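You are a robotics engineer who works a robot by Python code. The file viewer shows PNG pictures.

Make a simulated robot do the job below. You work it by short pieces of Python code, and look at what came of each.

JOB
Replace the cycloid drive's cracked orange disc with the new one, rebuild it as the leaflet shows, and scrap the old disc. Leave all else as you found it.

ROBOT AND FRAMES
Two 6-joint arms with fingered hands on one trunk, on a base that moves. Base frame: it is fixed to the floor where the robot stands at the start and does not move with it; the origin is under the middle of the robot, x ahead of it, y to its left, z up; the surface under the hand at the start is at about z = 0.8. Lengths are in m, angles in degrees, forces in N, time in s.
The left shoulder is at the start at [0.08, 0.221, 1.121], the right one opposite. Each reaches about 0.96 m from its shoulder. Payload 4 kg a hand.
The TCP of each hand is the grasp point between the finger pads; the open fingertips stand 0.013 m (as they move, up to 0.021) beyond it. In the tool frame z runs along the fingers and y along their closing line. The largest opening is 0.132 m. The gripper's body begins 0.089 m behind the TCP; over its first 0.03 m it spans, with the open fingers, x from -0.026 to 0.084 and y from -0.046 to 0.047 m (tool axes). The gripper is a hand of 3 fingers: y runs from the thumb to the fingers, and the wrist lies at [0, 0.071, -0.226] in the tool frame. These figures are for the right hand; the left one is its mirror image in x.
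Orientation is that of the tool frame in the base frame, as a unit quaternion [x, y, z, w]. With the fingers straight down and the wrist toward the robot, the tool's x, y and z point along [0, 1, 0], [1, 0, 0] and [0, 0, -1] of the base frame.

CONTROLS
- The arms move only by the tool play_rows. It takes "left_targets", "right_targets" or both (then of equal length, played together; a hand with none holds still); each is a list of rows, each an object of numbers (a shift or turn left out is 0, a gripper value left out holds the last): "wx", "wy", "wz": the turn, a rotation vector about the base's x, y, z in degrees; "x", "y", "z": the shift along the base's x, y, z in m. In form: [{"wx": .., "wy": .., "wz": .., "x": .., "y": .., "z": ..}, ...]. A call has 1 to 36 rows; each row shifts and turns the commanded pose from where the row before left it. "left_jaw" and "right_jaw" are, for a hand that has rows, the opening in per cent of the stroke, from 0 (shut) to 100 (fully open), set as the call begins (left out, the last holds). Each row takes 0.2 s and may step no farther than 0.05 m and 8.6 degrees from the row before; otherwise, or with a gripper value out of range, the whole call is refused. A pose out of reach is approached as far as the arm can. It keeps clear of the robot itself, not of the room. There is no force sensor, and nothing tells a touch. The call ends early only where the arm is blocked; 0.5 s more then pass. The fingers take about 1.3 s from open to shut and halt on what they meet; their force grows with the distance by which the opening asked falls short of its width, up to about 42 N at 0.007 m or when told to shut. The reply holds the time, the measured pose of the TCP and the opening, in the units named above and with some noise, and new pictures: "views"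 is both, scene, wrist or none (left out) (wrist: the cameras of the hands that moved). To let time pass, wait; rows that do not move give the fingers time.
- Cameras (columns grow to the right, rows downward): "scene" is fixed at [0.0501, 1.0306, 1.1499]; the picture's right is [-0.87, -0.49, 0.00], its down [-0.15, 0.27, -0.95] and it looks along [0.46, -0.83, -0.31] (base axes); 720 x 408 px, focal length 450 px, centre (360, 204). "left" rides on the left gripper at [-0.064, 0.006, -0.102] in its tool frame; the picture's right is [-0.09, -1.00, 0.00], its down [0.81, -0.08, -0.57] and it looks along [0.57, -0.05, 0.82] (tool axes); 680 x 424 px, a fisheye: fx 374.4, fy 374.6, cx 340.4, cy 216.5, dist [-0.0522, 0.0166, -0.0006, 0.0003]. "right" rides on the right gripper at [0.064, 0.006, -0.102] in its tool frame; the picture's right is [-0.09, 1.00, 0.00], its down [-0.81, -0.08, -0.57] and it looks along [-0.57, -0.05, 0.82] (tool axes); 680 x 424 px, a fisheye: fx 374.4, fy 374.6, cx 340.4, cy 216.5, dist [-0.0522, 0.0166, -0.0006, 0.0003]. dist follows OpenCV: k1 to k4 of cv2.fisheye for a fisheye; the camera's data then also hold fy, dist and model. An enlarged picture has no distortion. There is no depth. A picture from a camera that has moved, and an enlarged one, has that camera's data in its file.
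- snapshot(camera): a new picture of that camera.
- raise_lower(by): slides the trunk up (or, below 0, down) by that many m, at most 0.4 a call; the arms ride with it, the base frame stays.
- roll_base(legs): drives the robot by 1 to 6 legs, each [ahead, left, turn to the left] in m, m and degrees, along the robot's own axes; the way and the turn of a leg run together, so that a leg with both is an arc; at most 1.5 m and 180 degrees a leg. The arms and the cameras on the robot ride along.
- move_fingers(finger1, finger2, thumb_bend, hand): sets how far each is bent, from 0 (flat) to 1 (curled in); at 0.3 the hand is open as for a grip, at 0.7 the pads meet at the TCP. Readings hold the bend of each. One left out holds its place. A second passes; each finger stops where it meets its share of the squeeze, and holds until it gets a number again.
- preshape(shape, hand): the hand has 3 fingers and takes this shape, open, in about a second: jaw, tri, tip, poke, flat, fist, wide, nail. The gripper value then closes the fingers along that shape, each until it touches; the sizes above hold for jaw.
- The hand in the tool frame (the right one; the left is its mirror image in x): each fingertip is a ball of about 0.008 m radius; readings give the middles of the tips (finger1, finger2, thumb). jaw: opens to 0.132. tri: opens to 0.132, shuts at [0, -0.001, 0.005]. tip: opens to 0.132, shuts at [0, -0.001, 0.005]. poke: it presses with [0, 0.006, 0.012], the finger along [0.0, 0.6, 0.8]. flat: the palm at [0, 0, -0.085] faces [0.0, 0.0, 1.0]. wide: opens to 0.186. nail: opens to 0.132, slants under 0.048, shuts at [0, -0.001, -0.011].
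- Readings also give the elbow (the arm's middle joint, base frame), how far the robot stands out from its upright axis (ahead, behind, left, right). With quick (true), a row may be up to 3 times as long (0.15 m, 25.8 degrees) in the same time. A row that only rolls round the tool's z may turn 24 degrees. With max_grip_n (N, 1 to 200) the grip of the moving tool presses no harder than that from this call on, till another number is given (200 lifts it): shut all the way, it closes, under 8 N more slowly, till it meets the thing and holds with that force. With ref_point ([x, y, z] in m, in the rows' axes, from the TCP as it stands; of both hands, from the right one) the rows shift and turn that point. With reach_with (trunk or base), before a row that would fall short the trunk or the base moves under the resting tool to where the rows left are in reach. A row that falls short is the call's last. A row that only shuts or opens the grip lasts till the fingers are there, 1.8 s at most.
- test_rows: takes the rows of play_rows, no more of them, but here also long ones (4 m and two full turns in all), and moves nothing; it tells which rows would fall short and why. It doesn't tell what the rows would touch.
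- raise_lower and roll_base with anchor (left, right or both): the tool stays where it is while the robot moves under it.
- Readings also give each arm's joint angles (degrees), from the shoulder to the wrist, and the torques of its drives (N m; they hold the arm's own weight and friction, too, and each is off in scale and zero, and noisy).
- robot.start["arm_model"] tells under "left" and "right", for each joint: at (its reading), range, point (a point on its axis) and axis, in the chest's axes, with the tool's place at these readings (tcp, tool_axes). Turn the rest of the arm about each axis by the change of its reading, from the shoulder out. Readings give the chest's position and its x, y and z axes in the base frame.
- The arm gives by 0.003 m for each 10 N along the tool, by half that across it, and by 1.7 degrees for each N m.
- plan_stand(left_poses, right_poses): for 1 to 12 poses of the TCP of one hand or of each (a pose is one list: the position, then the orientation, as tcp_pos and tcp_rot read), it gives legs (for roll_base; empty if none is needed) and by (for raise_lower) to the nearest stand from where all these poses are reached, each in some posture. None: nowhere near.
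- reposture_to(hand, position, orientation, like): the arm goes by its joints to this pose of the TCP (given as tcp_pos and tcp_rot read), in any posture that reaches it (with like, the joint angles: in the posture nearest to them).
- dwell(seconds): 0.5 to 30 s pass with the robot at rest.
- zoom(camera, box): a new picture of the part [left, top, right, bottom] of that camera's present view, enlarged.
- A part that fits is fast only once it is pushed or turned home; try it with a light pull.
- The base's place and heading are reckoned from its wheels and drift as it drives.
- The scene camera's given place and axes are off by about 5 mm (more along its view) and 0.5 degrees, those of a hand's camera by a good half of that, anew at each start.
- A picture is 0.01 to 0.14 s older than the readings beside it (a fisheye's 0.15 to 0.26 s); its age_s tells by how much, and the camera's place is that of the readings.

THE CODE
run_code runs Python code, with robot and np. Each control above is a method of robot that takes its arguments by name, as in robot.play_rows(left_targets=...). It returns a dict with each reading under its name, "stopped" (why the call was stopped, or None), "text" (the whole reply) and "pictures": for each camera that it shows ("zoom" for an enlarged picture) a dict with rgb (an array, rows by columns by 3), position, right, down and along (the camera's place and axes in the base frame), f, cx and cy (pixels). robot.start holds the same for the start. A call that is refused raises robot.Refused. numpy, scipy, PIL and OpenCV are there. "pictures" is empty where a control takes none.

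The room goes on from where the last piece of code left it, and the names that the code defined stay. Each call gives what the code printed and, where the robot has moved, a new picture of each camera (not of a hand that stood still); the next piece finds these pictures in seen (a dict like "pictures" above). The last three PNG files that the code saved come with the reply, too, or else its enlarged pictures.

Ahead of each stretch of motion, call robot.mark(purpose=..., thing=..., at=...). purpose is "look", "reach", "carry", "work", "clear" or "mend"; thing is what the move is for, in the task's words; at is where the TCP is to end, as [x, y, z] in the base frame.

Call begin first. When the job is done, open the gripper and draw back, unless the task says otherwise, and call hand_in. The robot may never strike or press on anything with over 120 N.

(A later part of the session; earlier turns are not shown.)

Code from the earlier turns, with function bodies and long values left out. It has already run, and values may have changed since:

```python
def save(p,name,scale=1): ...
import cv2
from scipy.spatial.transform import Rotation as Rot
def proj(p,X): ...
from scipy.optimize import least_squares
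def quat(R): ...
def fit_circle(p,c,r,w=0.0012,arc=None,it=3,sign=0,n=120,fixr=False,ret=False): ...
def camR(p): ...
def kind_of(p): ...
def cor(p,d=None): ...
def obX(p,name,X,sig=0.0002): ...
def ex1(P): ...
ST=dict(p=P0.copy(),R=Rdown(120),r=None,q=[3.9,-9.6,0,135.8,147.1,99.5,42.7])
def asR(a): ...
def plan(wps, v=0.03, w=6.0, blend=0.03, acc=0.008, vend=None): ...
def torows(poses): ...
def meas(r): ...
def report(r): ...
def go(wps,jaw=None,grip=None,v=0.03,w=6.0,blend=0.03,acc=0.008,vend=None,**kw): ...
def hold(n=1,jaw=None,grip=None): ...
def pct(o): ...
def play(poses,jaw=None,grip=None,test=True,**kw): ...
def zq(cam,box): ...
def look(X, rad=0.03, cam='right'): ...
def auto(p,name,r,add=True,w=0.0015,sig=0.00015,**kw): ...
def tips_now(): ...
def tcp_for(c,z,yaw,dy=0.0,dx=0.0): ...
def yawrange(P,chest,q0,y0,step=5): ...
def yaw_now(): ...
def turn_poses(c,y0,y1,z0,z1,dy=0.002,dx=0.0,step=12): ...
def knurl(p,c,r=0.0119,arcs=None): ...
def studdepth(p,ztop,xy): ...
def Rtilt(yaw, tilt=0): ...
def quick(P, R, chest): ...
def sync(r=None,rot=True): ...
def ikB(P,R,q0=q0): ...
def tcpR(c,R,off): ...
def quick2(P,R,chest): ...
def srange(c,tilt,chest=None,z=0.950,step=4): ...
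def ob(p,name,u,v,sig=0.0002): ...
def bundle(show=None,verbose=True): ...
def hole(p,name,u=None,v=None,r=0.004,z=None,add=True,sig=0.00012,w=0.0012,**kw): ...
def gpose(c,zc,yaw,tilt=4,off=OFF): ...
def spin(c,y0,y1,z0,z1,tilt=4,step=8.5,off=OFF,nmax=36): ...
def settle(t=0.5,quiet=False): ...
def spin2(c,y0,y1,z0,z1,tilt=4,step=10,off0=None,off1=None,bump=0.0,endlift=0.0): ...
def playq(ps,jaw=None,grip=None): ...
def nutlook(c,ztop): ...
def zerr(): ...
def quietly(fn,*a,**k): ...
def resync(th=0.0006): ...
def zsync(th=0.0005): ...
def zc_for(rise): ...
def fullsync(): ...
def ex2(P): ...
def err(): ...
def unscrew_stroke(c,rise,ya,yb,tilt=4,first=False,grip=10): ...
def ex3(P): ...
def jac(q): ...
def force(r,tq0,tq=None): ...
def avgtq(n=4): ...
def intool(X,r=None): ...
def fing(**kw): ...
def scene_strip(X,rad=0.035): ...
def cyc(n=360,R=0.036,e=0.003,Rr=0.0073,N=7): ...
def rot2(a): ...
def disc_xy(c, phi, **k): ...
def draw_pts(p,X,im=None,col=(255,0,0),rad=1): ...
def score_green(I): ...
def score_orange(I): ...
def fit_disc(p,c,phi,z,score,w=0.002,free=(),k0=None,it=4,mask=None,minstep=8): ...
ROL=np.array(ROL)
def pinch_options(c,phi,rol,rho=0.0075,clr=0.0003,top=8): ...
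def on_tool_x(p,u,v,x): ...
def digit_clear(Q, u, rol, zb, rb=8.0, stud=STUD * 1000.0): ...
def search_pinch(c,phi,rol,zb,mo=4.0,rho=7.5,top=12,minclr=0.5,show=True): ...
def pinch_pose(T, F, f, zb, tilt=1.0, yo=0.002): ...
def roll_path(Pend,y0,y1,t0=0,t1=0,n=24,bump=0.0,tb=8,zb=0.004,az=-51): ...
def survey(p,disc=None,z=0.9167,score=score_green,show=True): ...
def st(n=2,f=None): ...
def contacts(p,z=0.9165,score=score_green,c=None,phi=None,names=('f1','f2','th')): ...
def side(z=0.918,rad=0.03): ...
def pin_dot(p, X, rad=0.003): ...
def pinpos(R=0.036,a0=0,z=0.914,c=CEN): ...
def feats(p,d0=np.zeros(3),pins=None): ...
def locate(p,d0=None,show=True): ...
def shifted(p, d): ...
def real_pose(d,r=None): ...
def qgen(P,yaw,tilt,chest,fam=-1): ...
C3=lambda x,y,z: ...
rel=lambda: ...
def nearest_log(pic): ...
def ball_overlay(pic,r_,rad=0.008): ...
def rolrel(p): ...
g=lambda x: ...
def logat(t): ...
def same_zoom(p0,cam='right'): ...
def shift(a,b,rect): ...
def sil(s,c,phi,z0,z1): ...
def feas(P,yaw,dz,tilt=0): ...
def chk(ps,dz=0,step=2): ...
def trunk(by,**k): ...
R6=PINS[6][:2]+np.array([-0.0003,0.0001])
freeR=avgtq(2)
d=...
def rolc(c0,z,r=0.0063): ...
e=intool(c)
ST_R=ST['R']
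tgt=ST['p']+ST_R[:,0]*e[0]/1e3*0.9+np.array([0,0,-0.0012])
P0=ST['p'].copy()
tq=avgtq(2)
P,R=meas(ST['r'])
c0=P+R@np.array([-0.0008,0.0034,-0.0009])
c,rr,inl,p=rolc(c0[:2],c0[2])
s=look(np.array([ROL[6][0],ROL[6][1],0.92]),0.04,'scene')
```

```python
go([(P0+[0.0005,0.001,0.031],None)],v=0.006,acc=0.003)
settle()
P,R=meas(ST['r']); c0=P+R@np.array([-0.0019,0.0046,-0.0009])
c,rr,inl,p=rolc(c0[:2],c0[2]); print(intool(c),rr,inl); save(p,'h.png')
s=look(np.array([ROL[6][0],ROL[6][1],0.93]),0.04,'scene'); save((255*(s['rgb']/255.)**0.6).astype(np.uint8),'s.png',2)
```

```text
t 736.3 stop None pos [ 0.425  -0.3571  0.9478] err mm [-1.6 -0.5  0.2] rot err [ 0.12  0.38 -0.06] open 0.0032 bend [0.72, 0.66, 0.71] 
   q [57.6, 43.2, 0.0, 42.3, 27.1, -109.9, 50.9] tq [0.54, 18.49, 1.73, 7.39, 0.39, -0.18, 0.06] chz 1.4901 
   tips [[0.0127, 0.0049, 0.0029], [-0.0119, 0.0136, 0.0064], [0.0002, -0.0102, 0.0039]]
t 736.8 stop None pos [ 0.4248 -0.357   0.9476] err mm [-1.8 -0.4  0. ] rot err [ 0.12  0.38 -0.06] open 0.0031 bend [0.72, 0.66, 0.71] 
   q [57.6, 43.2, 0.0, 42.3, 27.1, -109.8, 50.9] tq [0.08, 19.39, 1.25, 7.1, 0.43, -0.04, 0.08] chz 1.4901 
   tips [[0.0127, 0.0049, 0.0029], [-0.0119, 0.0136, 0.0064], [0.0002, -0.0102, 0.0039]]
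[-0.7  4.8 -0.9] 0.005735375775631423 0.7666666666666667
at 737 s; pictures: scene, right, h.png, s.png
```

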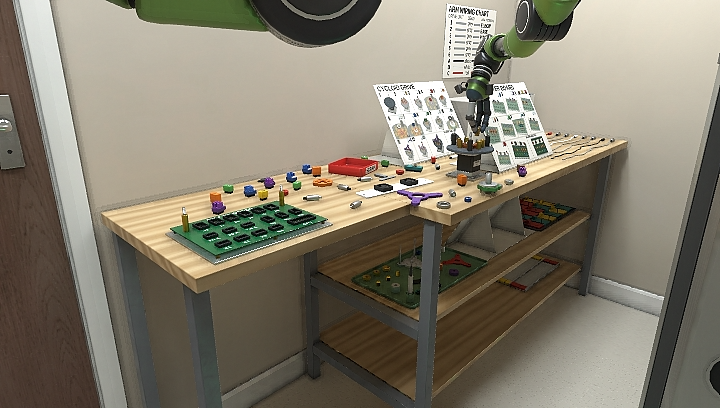

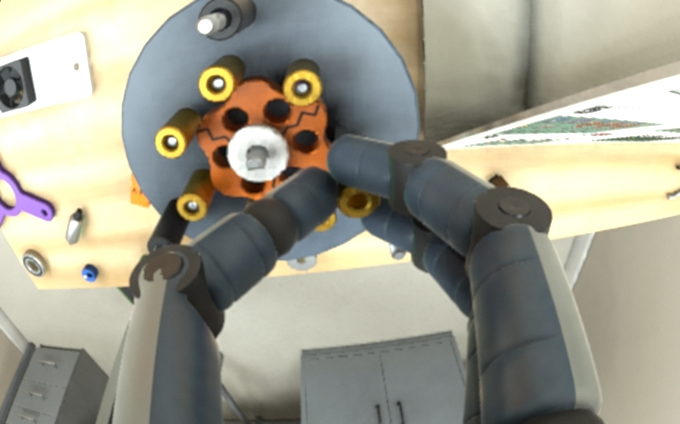

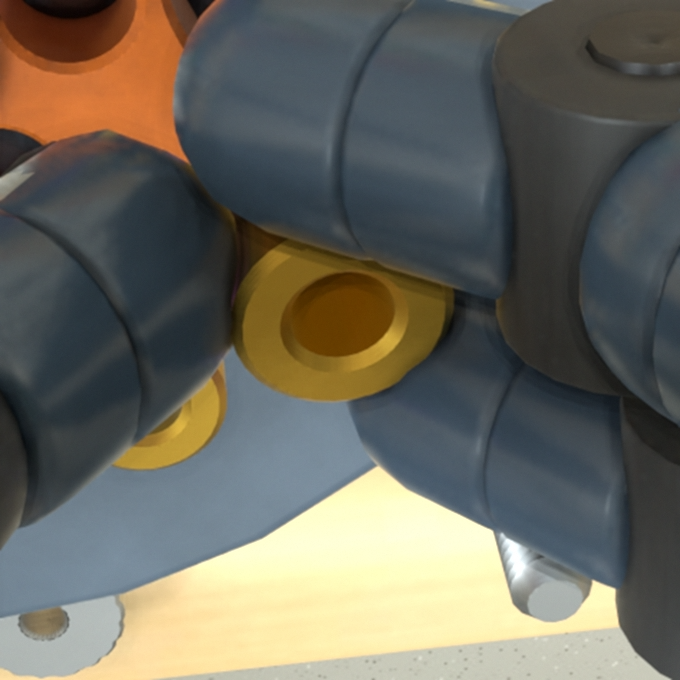

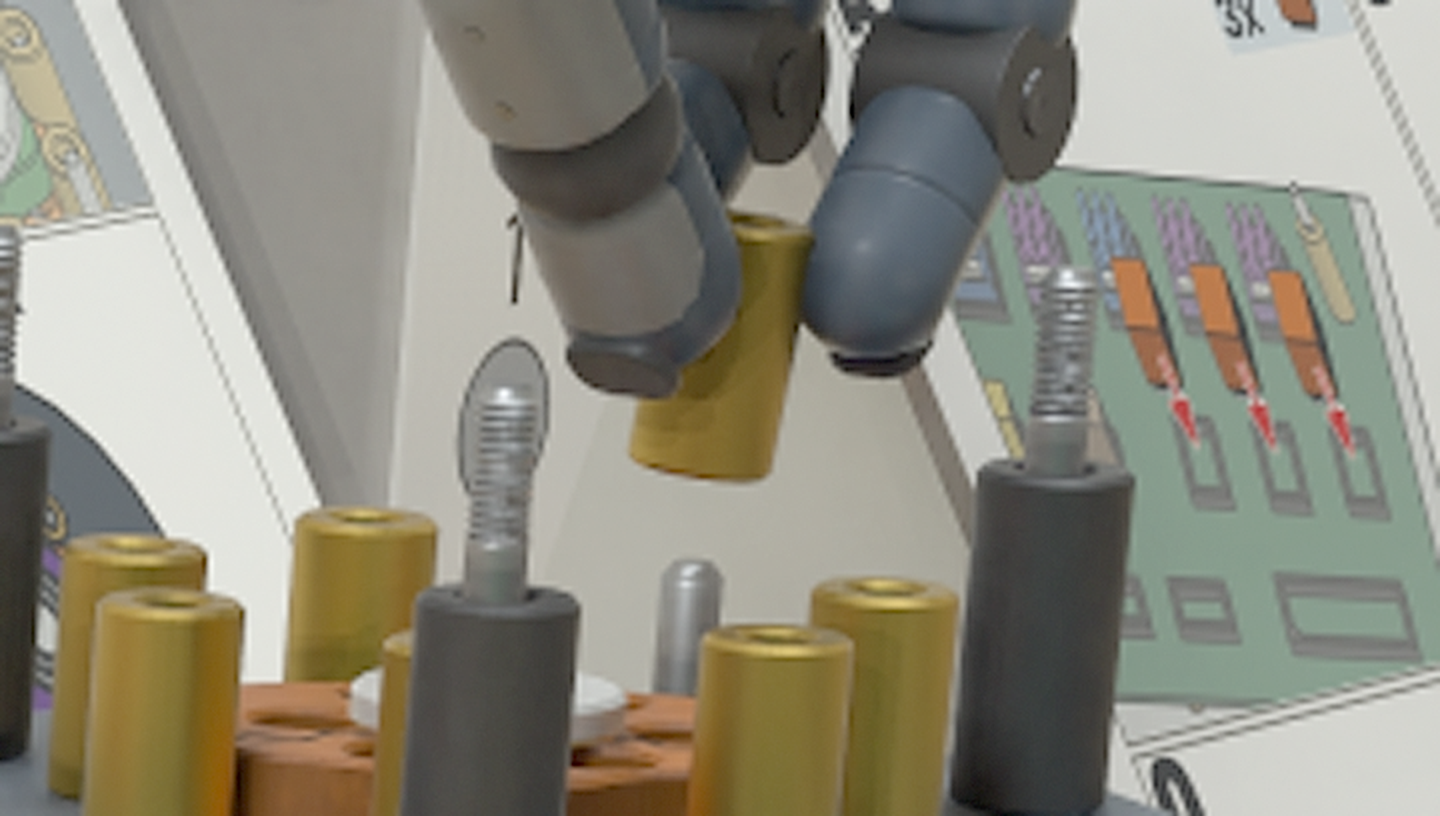

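```python
def cyl_pts(top,ax,r,h,n=48):
    # ax: unit vector from top to bottom
    a=np.cross(ax,[1,0,0]); a/=np.linalg.norm(a); b=np.cross(ax,a); t=np.linspace(0,2*np.pi,n,endpoint=False)
    return top+ax*h+r*(np.outer(np.cos(t),a)+np.outer(np.sin(t),b))
def cyl_overlay(p,top,ax,sc=2,g=0.7):
    im=np.ascontiguousarray(cv2.resize((255*(p['rgb']/255.)**g).astype(np.uint8),None,fx=sc,fy=sc,interpolation=cv2.INTER_CUBIC))
    for r,h,col in ((0.00635,0,(255,0,0)),(0.0037,0,(255,0,0)),(0.007,0.0007,(0,255,0)),(0.007,0.0235,(0,255,255))):
        for u,v in proj(p,cyl_pts(top,ax,r,h)): cv2.circle(im,(int((u+.5)*sc),int((v+.5)*sc)),1,col,-1)
    return im
ph=look(c0,0.018); ps_=look(c0+[0,0,-0.012],0.022,'scene')
save(ph,'h.png',2); save((255*(ps_['rgb']/255.)**0.6).astype(np.uint8),'s.png',2)
```

```text
at 737 s; pictures: h.png, s.png
```

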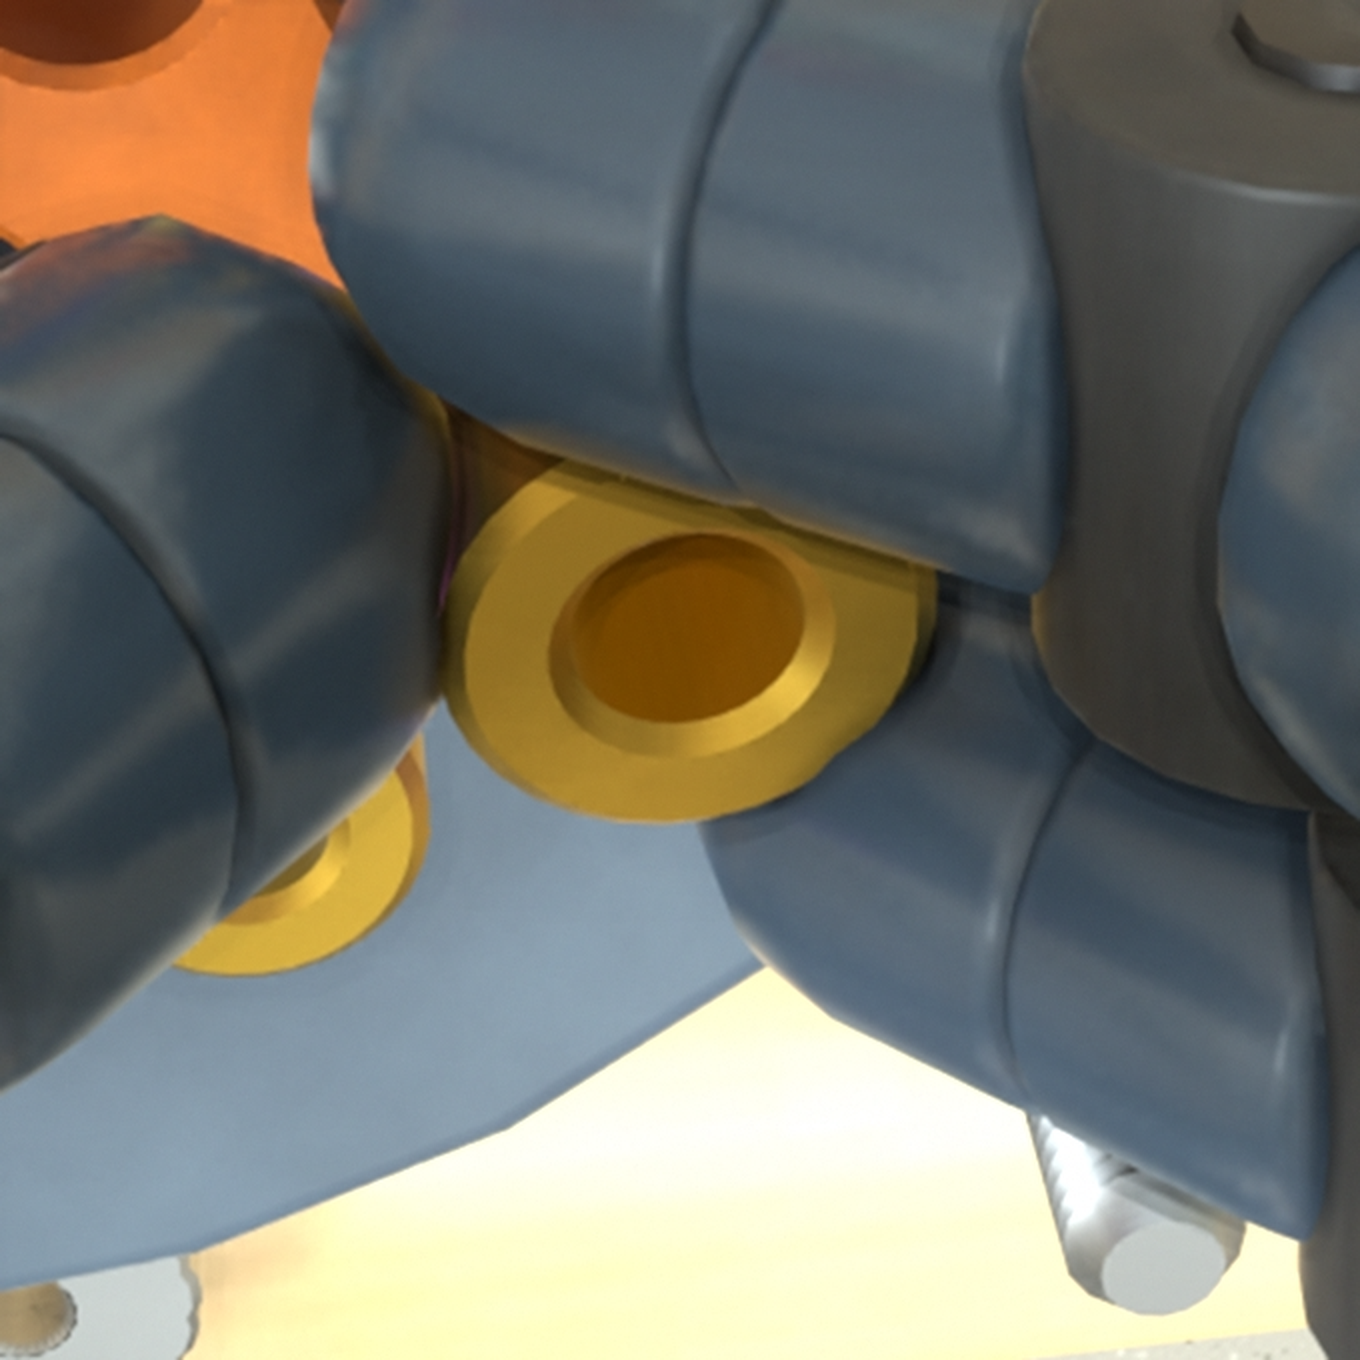

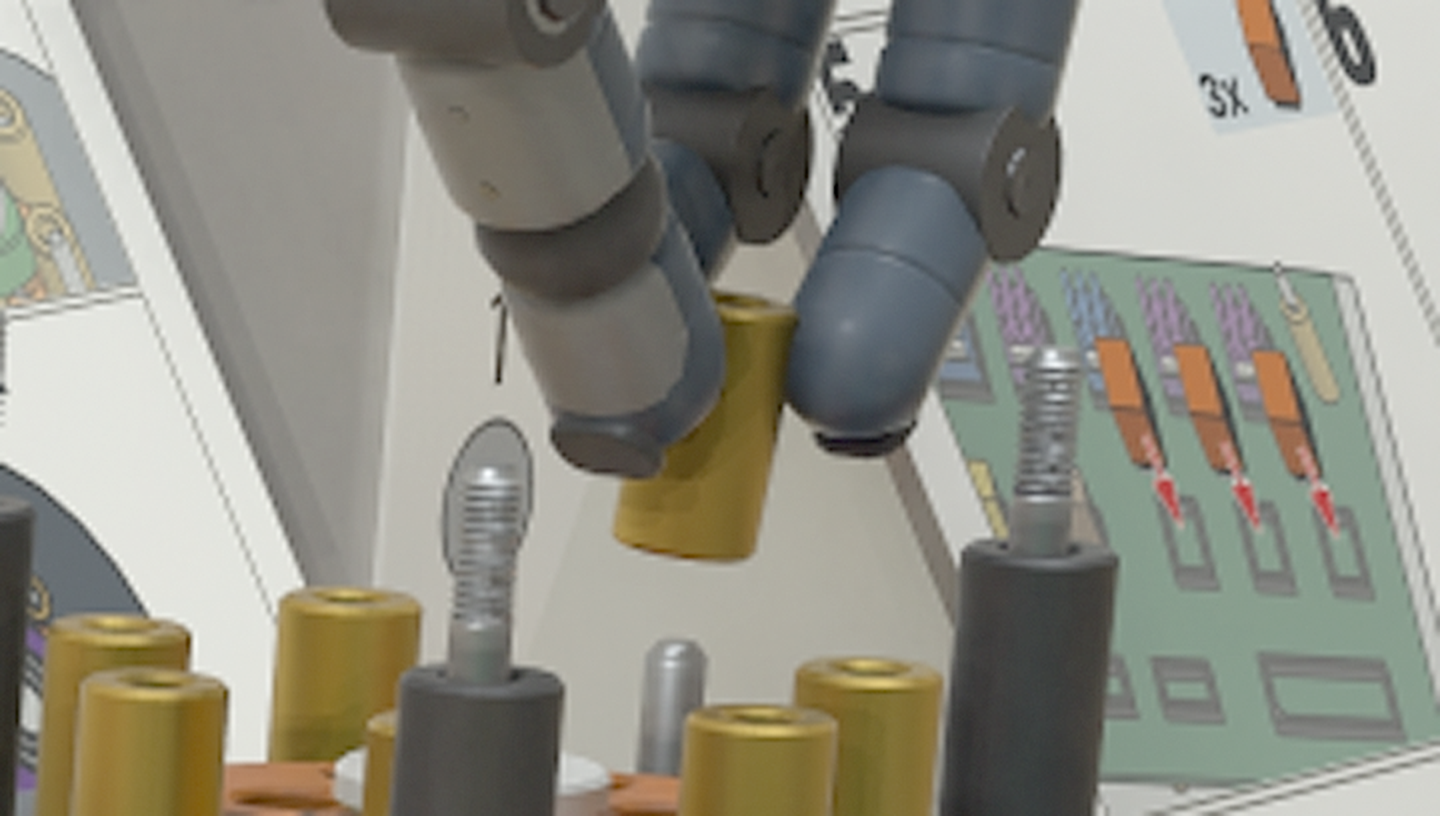

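```python
def rays(p,uv):
    uv=np.array(uv,float); d=np.outer((uv[:,0]-p['cx'])/p['f'],p['right'])+np.outer((uv[:,1]-p['cy'])/p['f'],p['down'])+np.array(p['along']); return d
def fit_top(p,groups,c0,ax0=(0,0)):
    O=np.array(p['position'])
    def res(x):
        c=x[:3]/1e3; ax=np.array([x[3],x[4],-1]); ax/=np.linalg.norm(ax); out=[]
        for r,h,uv in groups:
            D=rays(p,uv); cc=c+ax*h; t=((cc-O)@ax)/(D@ax); X=O+D*t[:,None]; out+=list((np.linalg.norm(X-cc,axis=1)-r)*1e3)
        return np.array(out)
    s=least_squares(res,np.r_[np.array(c0)*1e3,ax0],loss='soft_l1',f_scale=0.1); ax=np.array([s.x[3],s.x[4],-1]); return s.x[:3]/1e3,ax/np.linalg.norm(ax),s.fun
h2=lambda L:(np.array(L,float)+.5)/2-.5
G=[(0.00635,0,h2([(465,650),(475,590),(510,535),(560,490),(918,600),(912,655),(660,822),(560,800),(490,740),(760,803)])),
   (0.0037,0,h2([(549,650),(570,590),(620,545),(835,620),(810,690),(750,742),(680,757),(600,735),(820,565)]))]
top,ax,f_=fit_top(ph,G,c0); P,R=meas(ST['r'])
print(intool(top),ax.round(3),'tool',(R.T@ax).round(3),f_.round(2))
save(cyl_overlay(ph,top,ax),'h.png'); save(cyl_overlay(ps_,top,ax),'s.png')
```

```text
[-1.   5.3  0.2] [ 0.046  0.047 -0.998] tool [ 0.039 -0.126  0.991] [-0.07  0.01 -0.04 -0.05 -0.13 -0.12 -0.08 -0.04 -0.05 -0.17  0.28  0.2
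  0.12  0.21  0.2   0.35  0.31  0.25  0.28]
at 737 s; pictures: h.png, s.png
```

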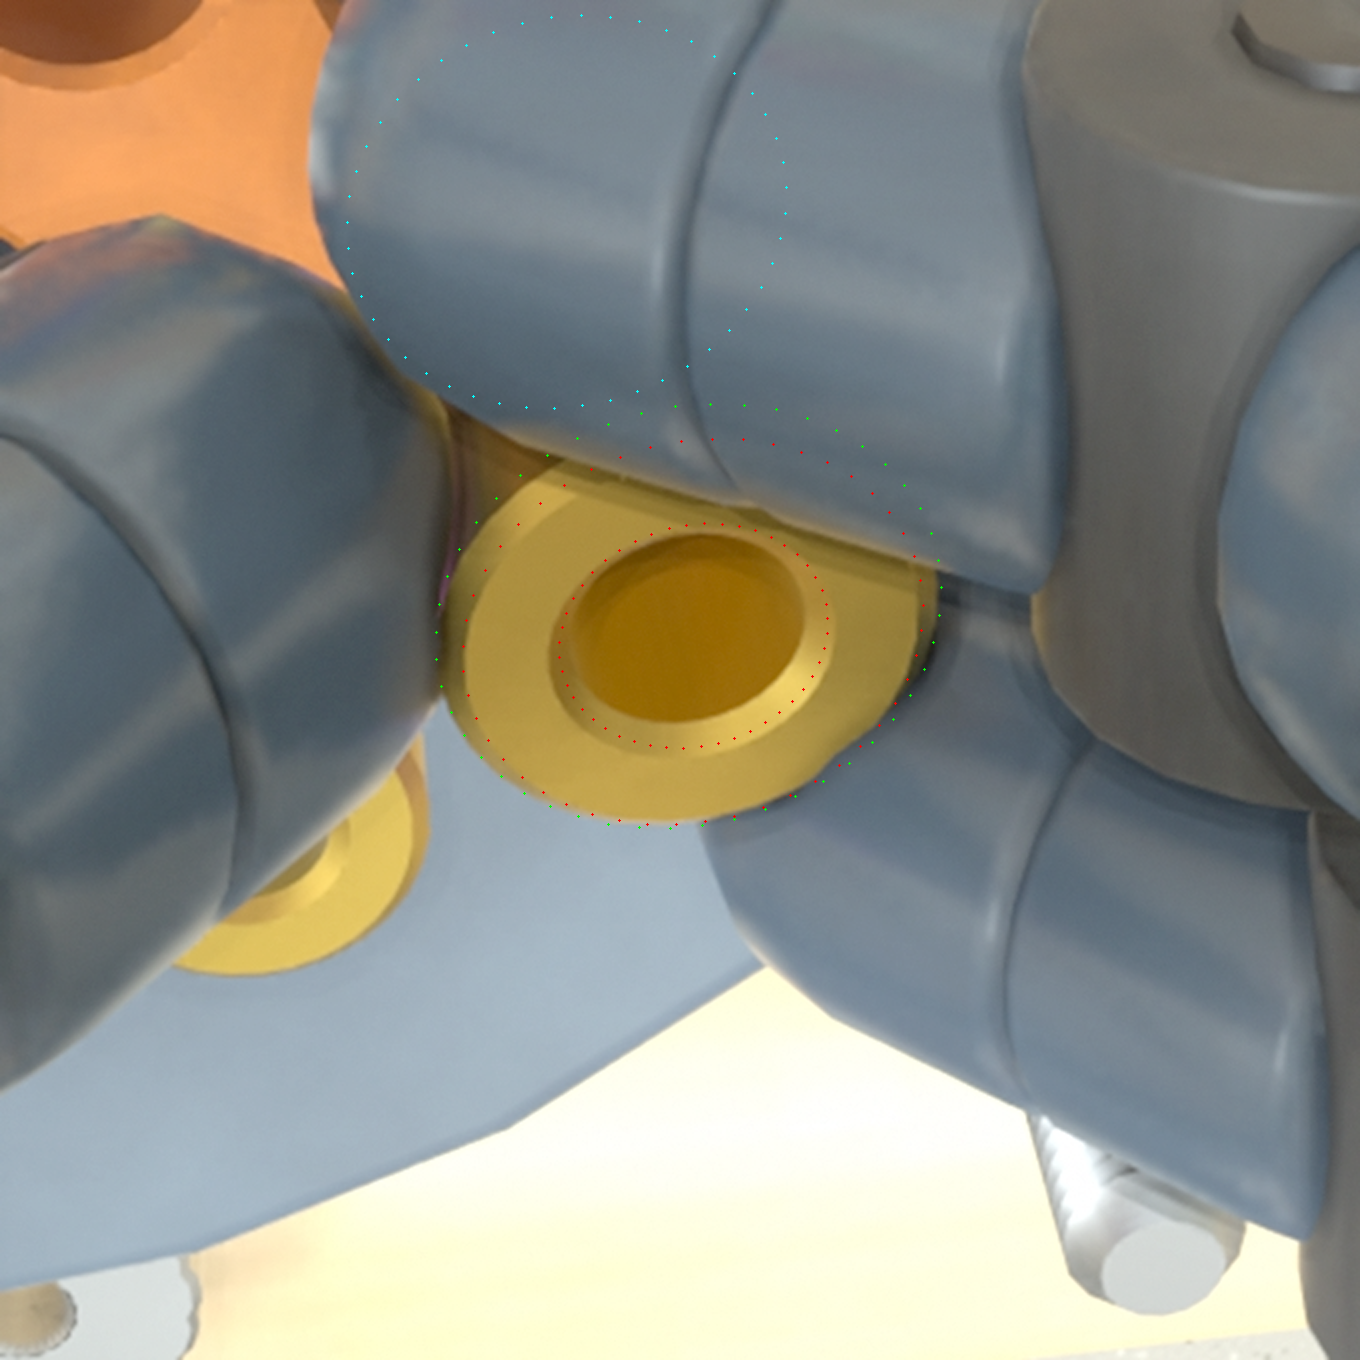

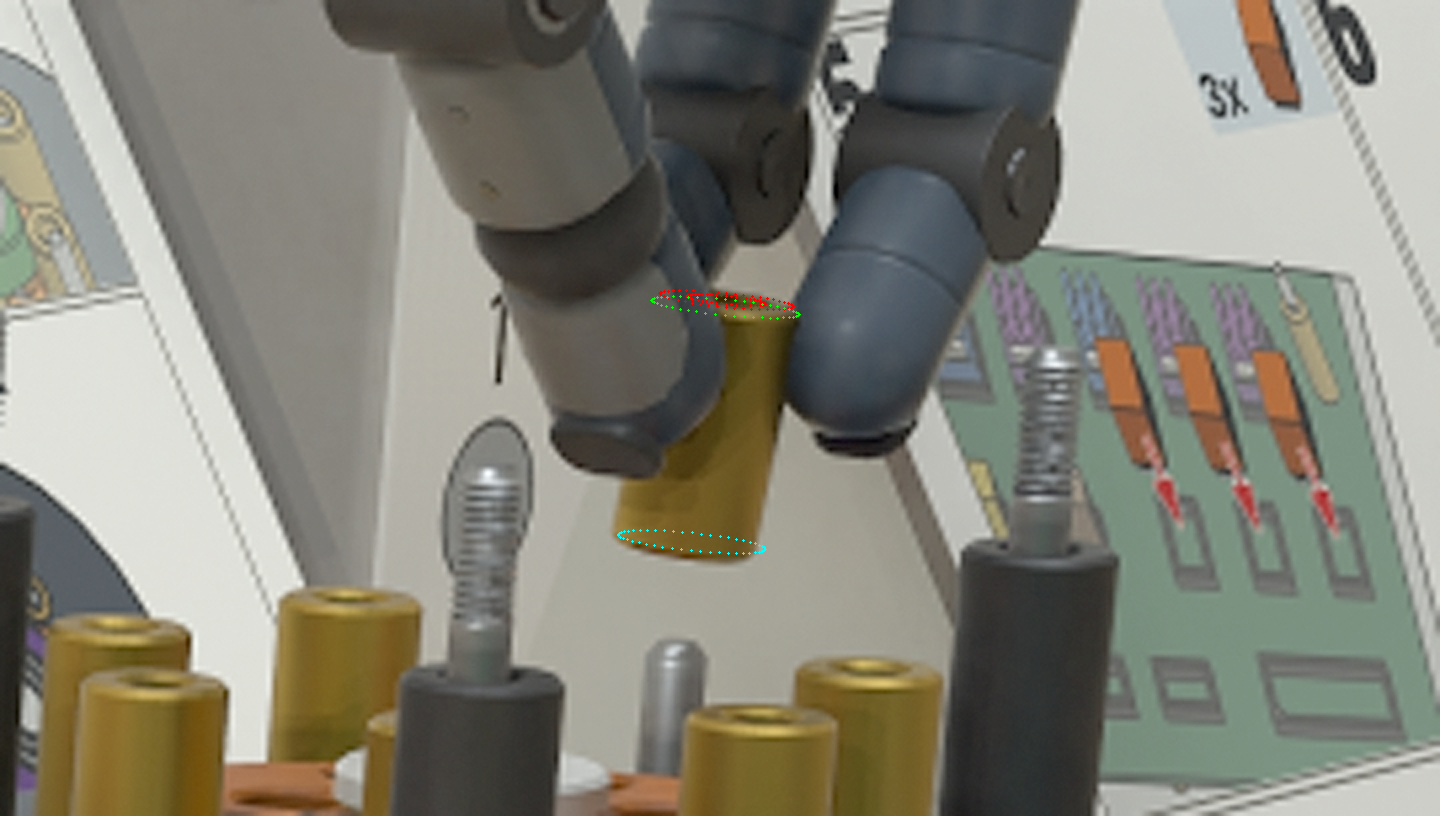

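```python
P,R=meas(ST['r'])
axT=R.T@np.array([0.07,0.035,-0.997]); botT=np.array([-1,5.3,0.2])/1e3+axT*0.024
def upright(Rb,axT):
    a=Rb@axT; v=np.cross(a,[0,0,-1.]); return Rot.from_rotvec(v).as_matrix()@Rb
RP=upright(Rtilt(-113,4),axT); SPOT=np.array([0.480,-0.190,0.8018])
PP=SPOT-RP@botT; print(PP,botT)
wps=[((0.447,-0.295,0.950),Rtilt(-113,4)),((0.477,-0.200,0.945),Rtilt(-116,3)),(PP+[0,0,0.012],RP)]
ps=plan(wps,v=0.02,acc=0.005,blend=0.035); print(len(ps),chk(ps))
play(ps); settle()
P,R=meas(ST['r']); print('bottom',P+R@botT)
p=robot.snapshot(camera='right')['pictures']['right']; save(p,'h.png',2)
s=look(SPOT+[0,0,0.025],0.04,'scene'); save(cyl_overlay(s,P+R@(botT-axT*0.024),R@axT),'s.png')
```

```text
[ 0.483  -0.1855  0.8253] [0.0006 0.0024 0.024 ]
18 [(43, -109, 0.0), (51, -110, 0.0), (60, -110, 0.0), (67, -110, 0.0), (72, -109, 0.0), (73, -106, 0.0), (67, -102, 0.0), (59, -97, 0.0), (53, -93, 0.0), (52, -93, 0.0)]
t 740.8 stop None pos [ 0.4827 -0.1856  0.8372] err mm [-0.3 -0.1 -0.1] rot err [ 0.22  0.03 -0.26] open 0.0025 bend [0.72, 0.66, 0.71] 
   q [40.9, 26.2, 0.0, 53.1, 30.5, -93.6, 71.2] tq [-0.14, 14.09, 1.35, 7.6, 0.49, 0.02, 0.09] chz 1.4901 
   tips [[0.0127, 0.0049, 0.0029], [-0.0119, 0.0136, 0.0064], [0.0002, -0.0102, 0.0039]]
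t 741.3 stop None pos [ 0.4827 -0.1855  0.8373] err mm [-0.3  0.   0. ] rot err [ 0.22  0.03 -0.26] open 0.0025 bend [0.72, 0.66, 0.71] 
   q [40.9, 26.2, 0.0, 53.2, 30.5, -93.6, 71.2] tq [0.24, 14.21, 1.55, 7.3, 0.4, -0.02, 0.11] chz 1.4901 
   tips [[0.0127, 0.0049, 0.0029], [-0.0119, 0.0136, 0.0064], [0.0002, -0.0102, 0.0039]]
bottom [ 0.4797 -0.1899  0.8138]
at 741 s; pictures: scene, right, h.png, s.png
```

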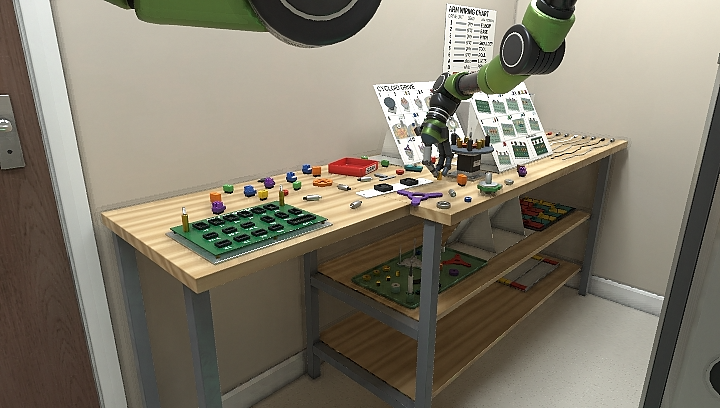

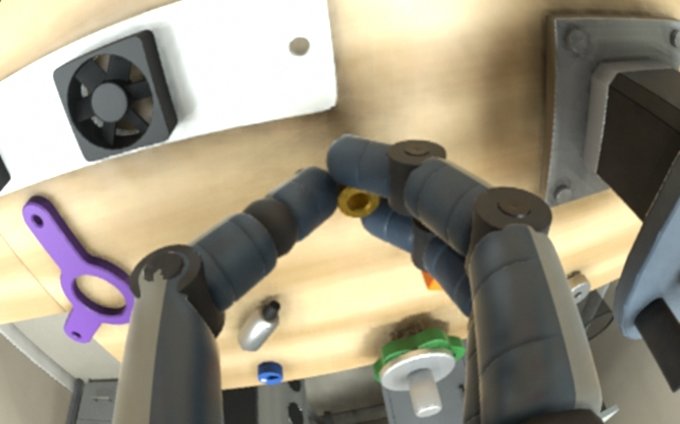

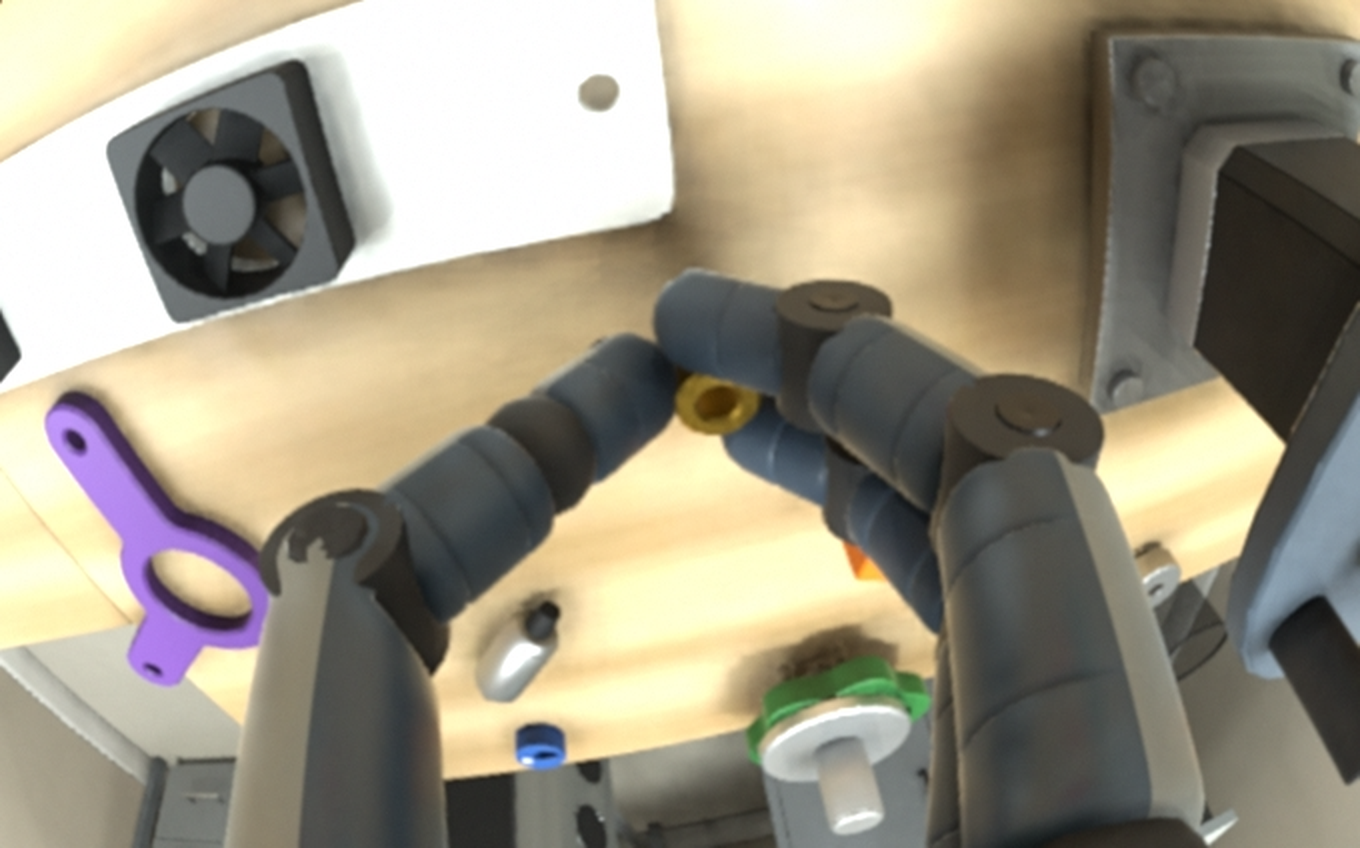

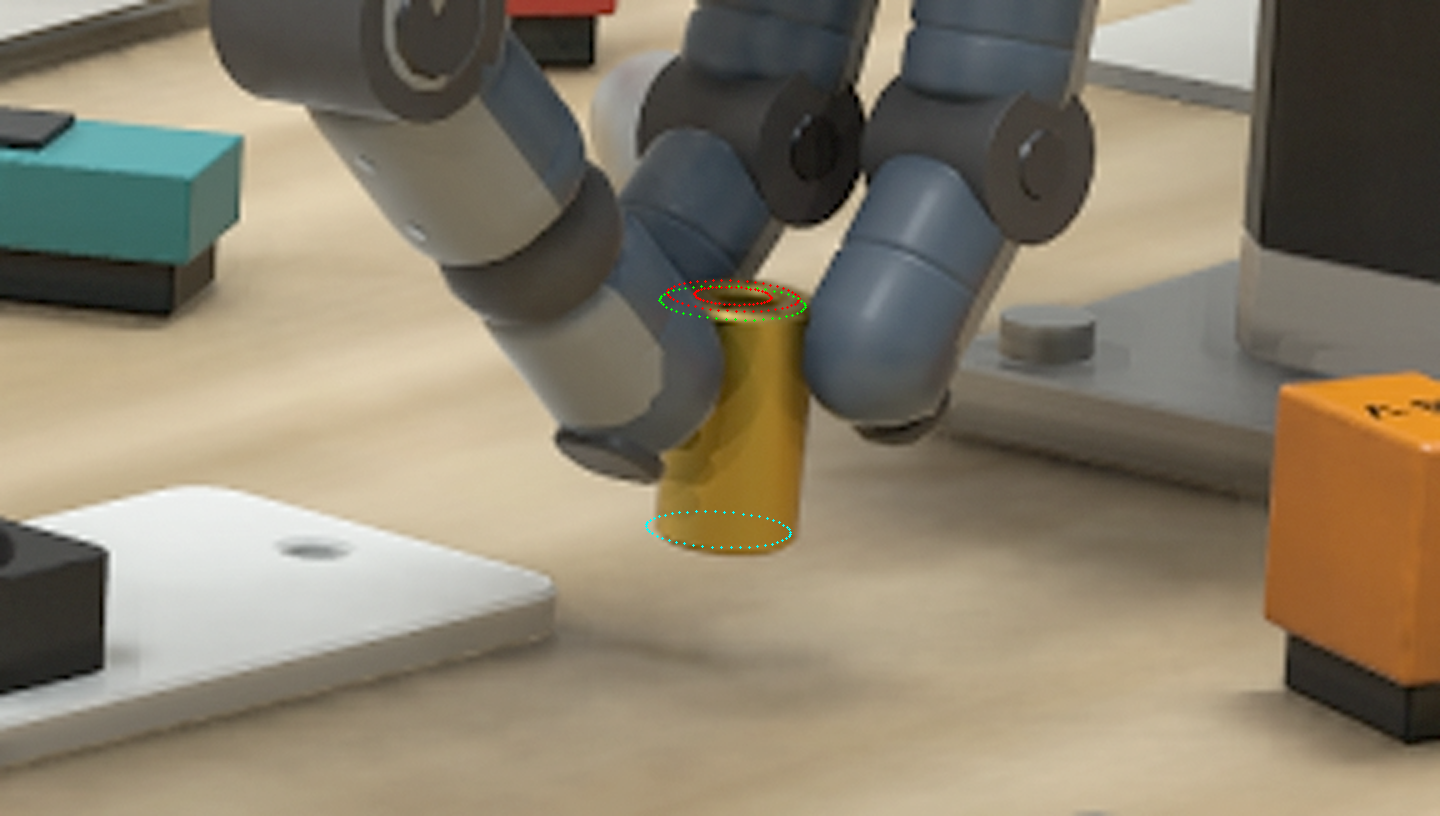

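```python
freeB=avgtq(2)
go([(PP+[0.0003,0,-0.0012],RP)],v=0.004,acc=0.002)
tq=avgtq(2); P,R=meas(ST['r']); print('bottom',P+R@botT,force(ST['r'],freeB,tq))
s=look(SPOT+[0,0,0.018],0.03,'scene'); save(cyl_overlay(s,SPOT+[0,0,0.0242],np.array([0,0,-1.])),'s.png')
```

```text
t 743.6 stop None pos [ 0.4837 -0.1849  0.8241] err mm [0.4 0.6 0. ] rot err [ 0.09  0.54 -0.18] open 0.0025 bend [0.72, 0.66, 0.71] 
   q [40.6, 27.5, 0.0, 48.6, 30.0, -90.9, 70.1] tq [0.48, 14.09, 1.27, 7.65, 0.39, -0.03, 0.04] chz 1.4901 
   tips [[0.0127, 0.0049, 0.0029], [-0.0119, 0.0136, 0.0064], [0.0002, -0.0102, 0.0039]]
bottom [ 0.4802 -0.1892  0.8005] (array([-0.1, -0. ,  0.6]), array([-0.07,  0.41, -0.24, -0.01,  0.  ,  0.01]))
at 745 s; pictures: scene, right, s.png
```

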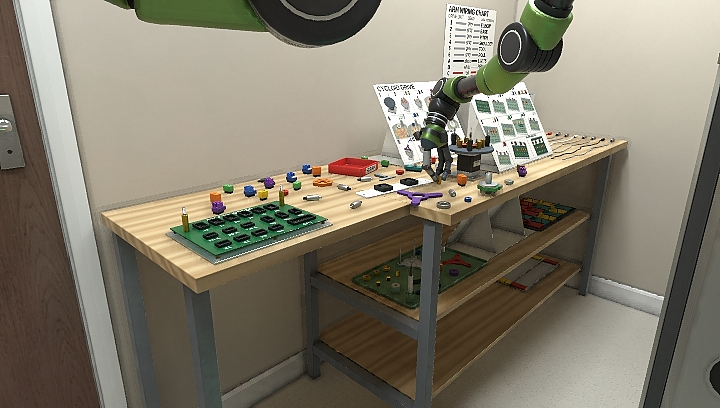

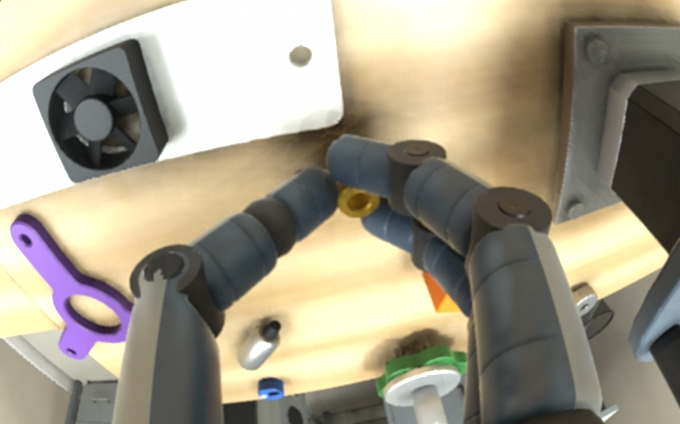

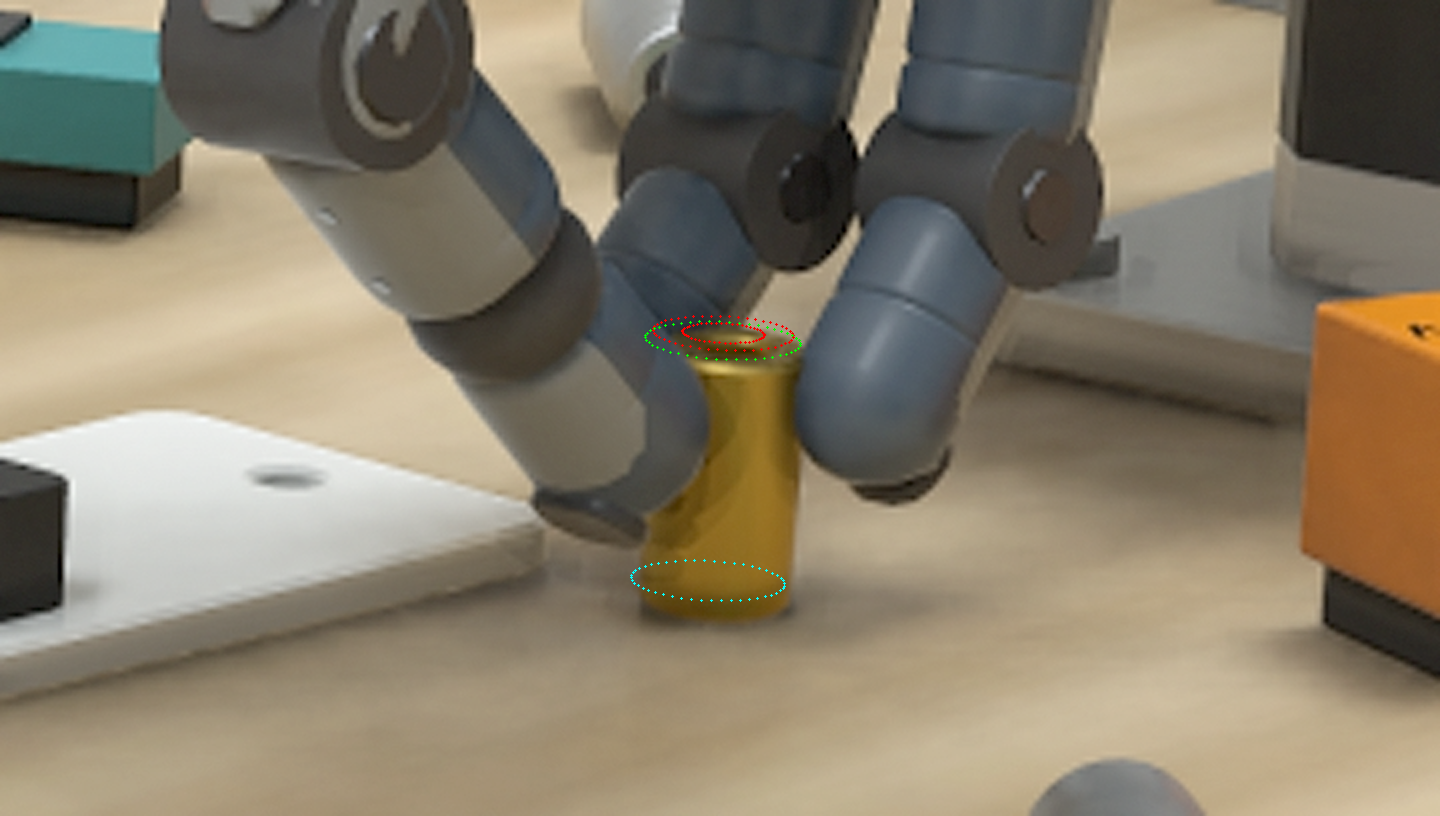

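```python
robot.mark(purpose='clear',thing='brass roller',at=[0.478,-0.19,0.93])
fing(finger1=0.62,finger2=0.62,thumb_bend=0.64)
settle(1.0)
c,rr,inl,p=rolc(np.array([0.480,-0.1895]),0.8242); print(c,intool(c),rr,inl); save(p,'h.png')
s=look(SPOT+[0,0,0.018],0.03,'scene'); save(cyl_overlay(s,c,np.array([0,0,-1.])),'s.png')
```

```text
t 745.5 stop None pos [ 0.4834 -0.1848  0.824 ] err mm [ 0.1  0.7 -0.1] rot err [ 0.09  0.54 -0.18] open 0.0077 bend [0.71, 0.63, 0.67] 
   q [40.6, 27.5, 0.0, 48.7, 30.0, -90.9, 70.0] tq [0.28, 14.85, 1.42, 6.94, 0.32, 0.0, 0.12] chz 1.4901 
   tips [[0.013, 0.0074, 0.0021], [-0.0108, 0.0174, 0.006], [-0.0003, -0.0117, 0.0042]]
t 746.5 stop None pos [ 0.4834 -0.1848  0.824 ] err mm [ 0.1  0.7 -0.1] rot err [ 0.09  0.54 -0.18] open 0.0092 bend [0.71, 0.63, 0.67] 
   q [40.6, 27.5, 0.0, 48.7, 30.0, -90.9, 70.1] tq [-0.18, 14.99, 1.62, 7.14, 0.38, -0.07, 0.05] chz 1.4901 
   tips [[0.0123, 0.008, 0.0027], [-0.0121, 0.019, 0.0061], [0.0001, -0.0136, 0.0036]]
[ 0.4783 -0.1896  0.8242] [-2.8  6.4  0.8] 0.005916480660852034 0.65
at 747 s; pictures: scene, right, h.png, s.png
```

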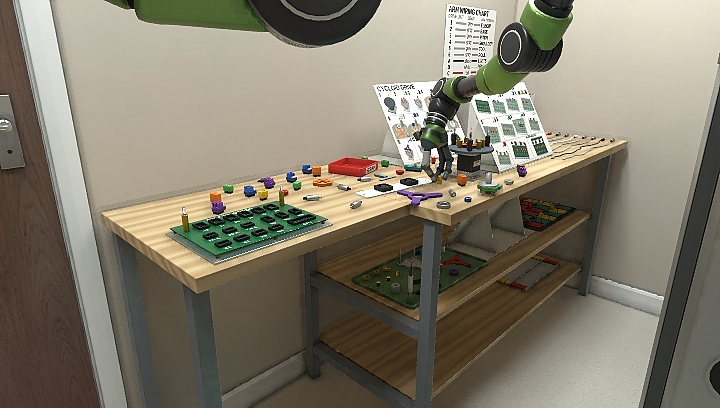

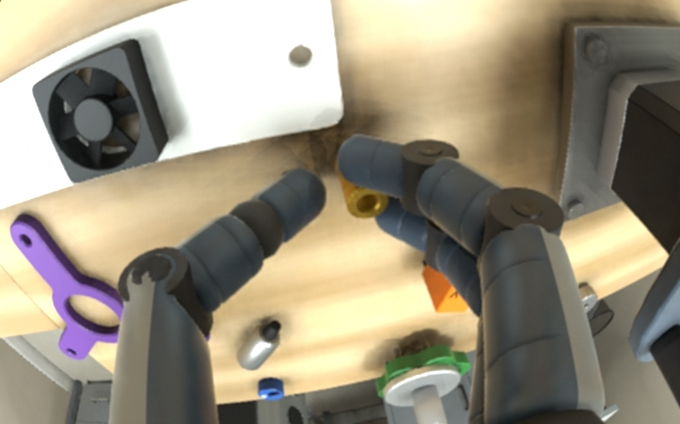

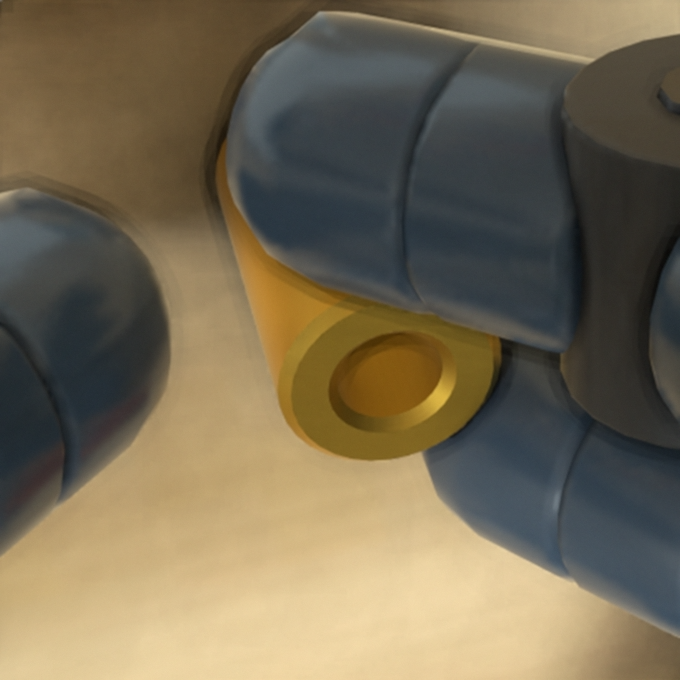

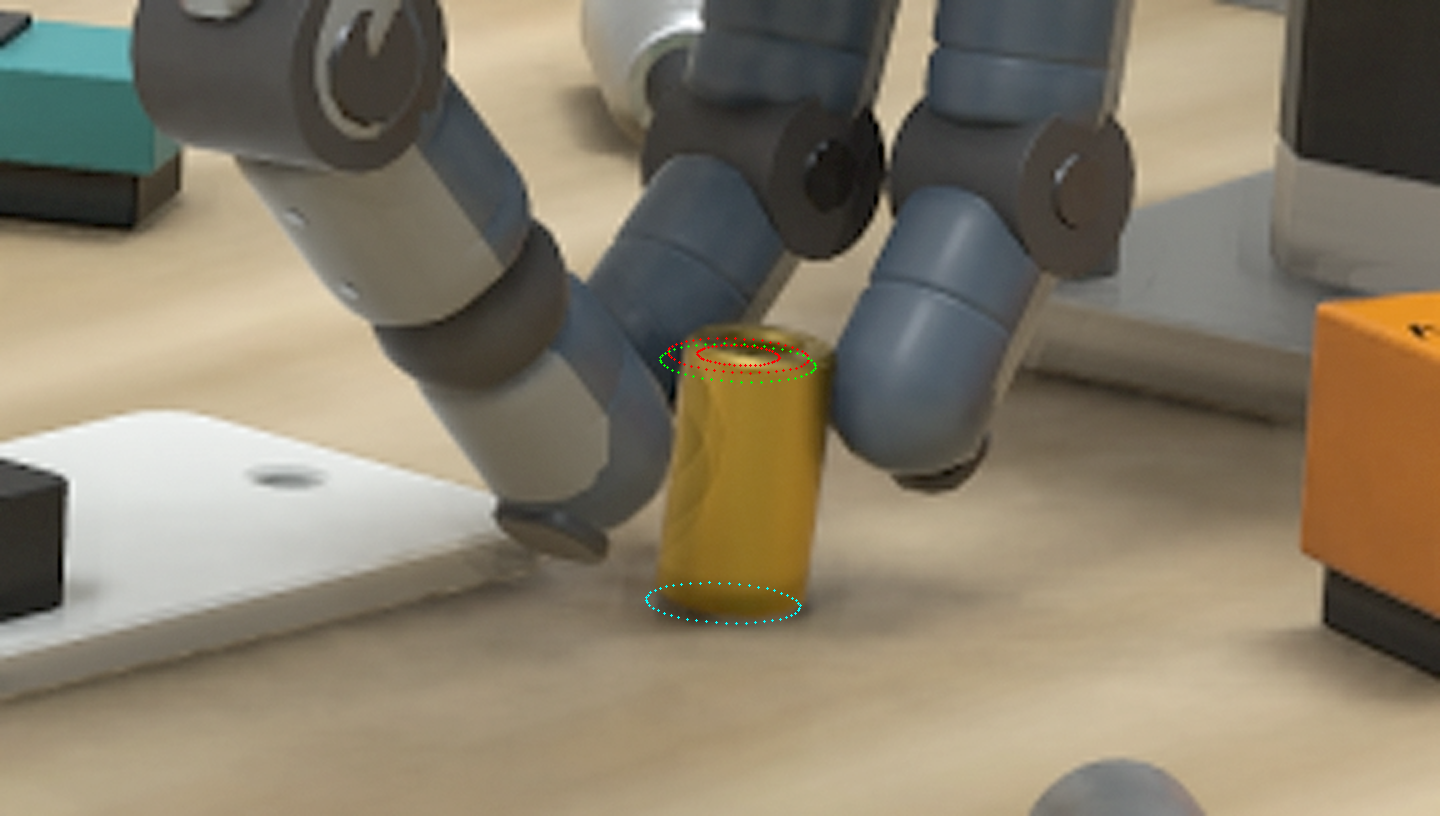

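```python
settle(1.5)
c,rr,inl,p=rolc(np.array([0.4783,-0.1896]),0.8248); print(c,intool(c),rr,inl); save(p,'h.png')
s=look(SPOT+[0,0,0.018],0.03,'scene'); save(cyl_overlay(s,c,np.array([0,0,-1.])),'s.png')
```

```text
t 748.0 stop None pos [ 0.4834 -0.1848  0.824 ] err mm [ 0.1  0.7 -0.1] rot err [ 0.09  0.54 -0.18] open 0.0092 bend [0.71, 0.63, 0.67] 
   q [40.6, 27.5, 0.0, 48.7, 30.0, -90.9, 70.0] tq [-0.14, 14.77, 1.4, 7.11, 0.39, -0.02, 0.13] chz 1.4901 
   tips [[0.0123, 0.008, 0.0027], [-0.0121, 0.019, 0.0061], [0.0001, -0.0136, 0.0036]]
[ 0.477  -0.1899  0.8248] [-3.9  7.2  0.4] 0.005511378108009579 0.6666666666666666
at 748 s; pictures: scene, h.png, s.png
```

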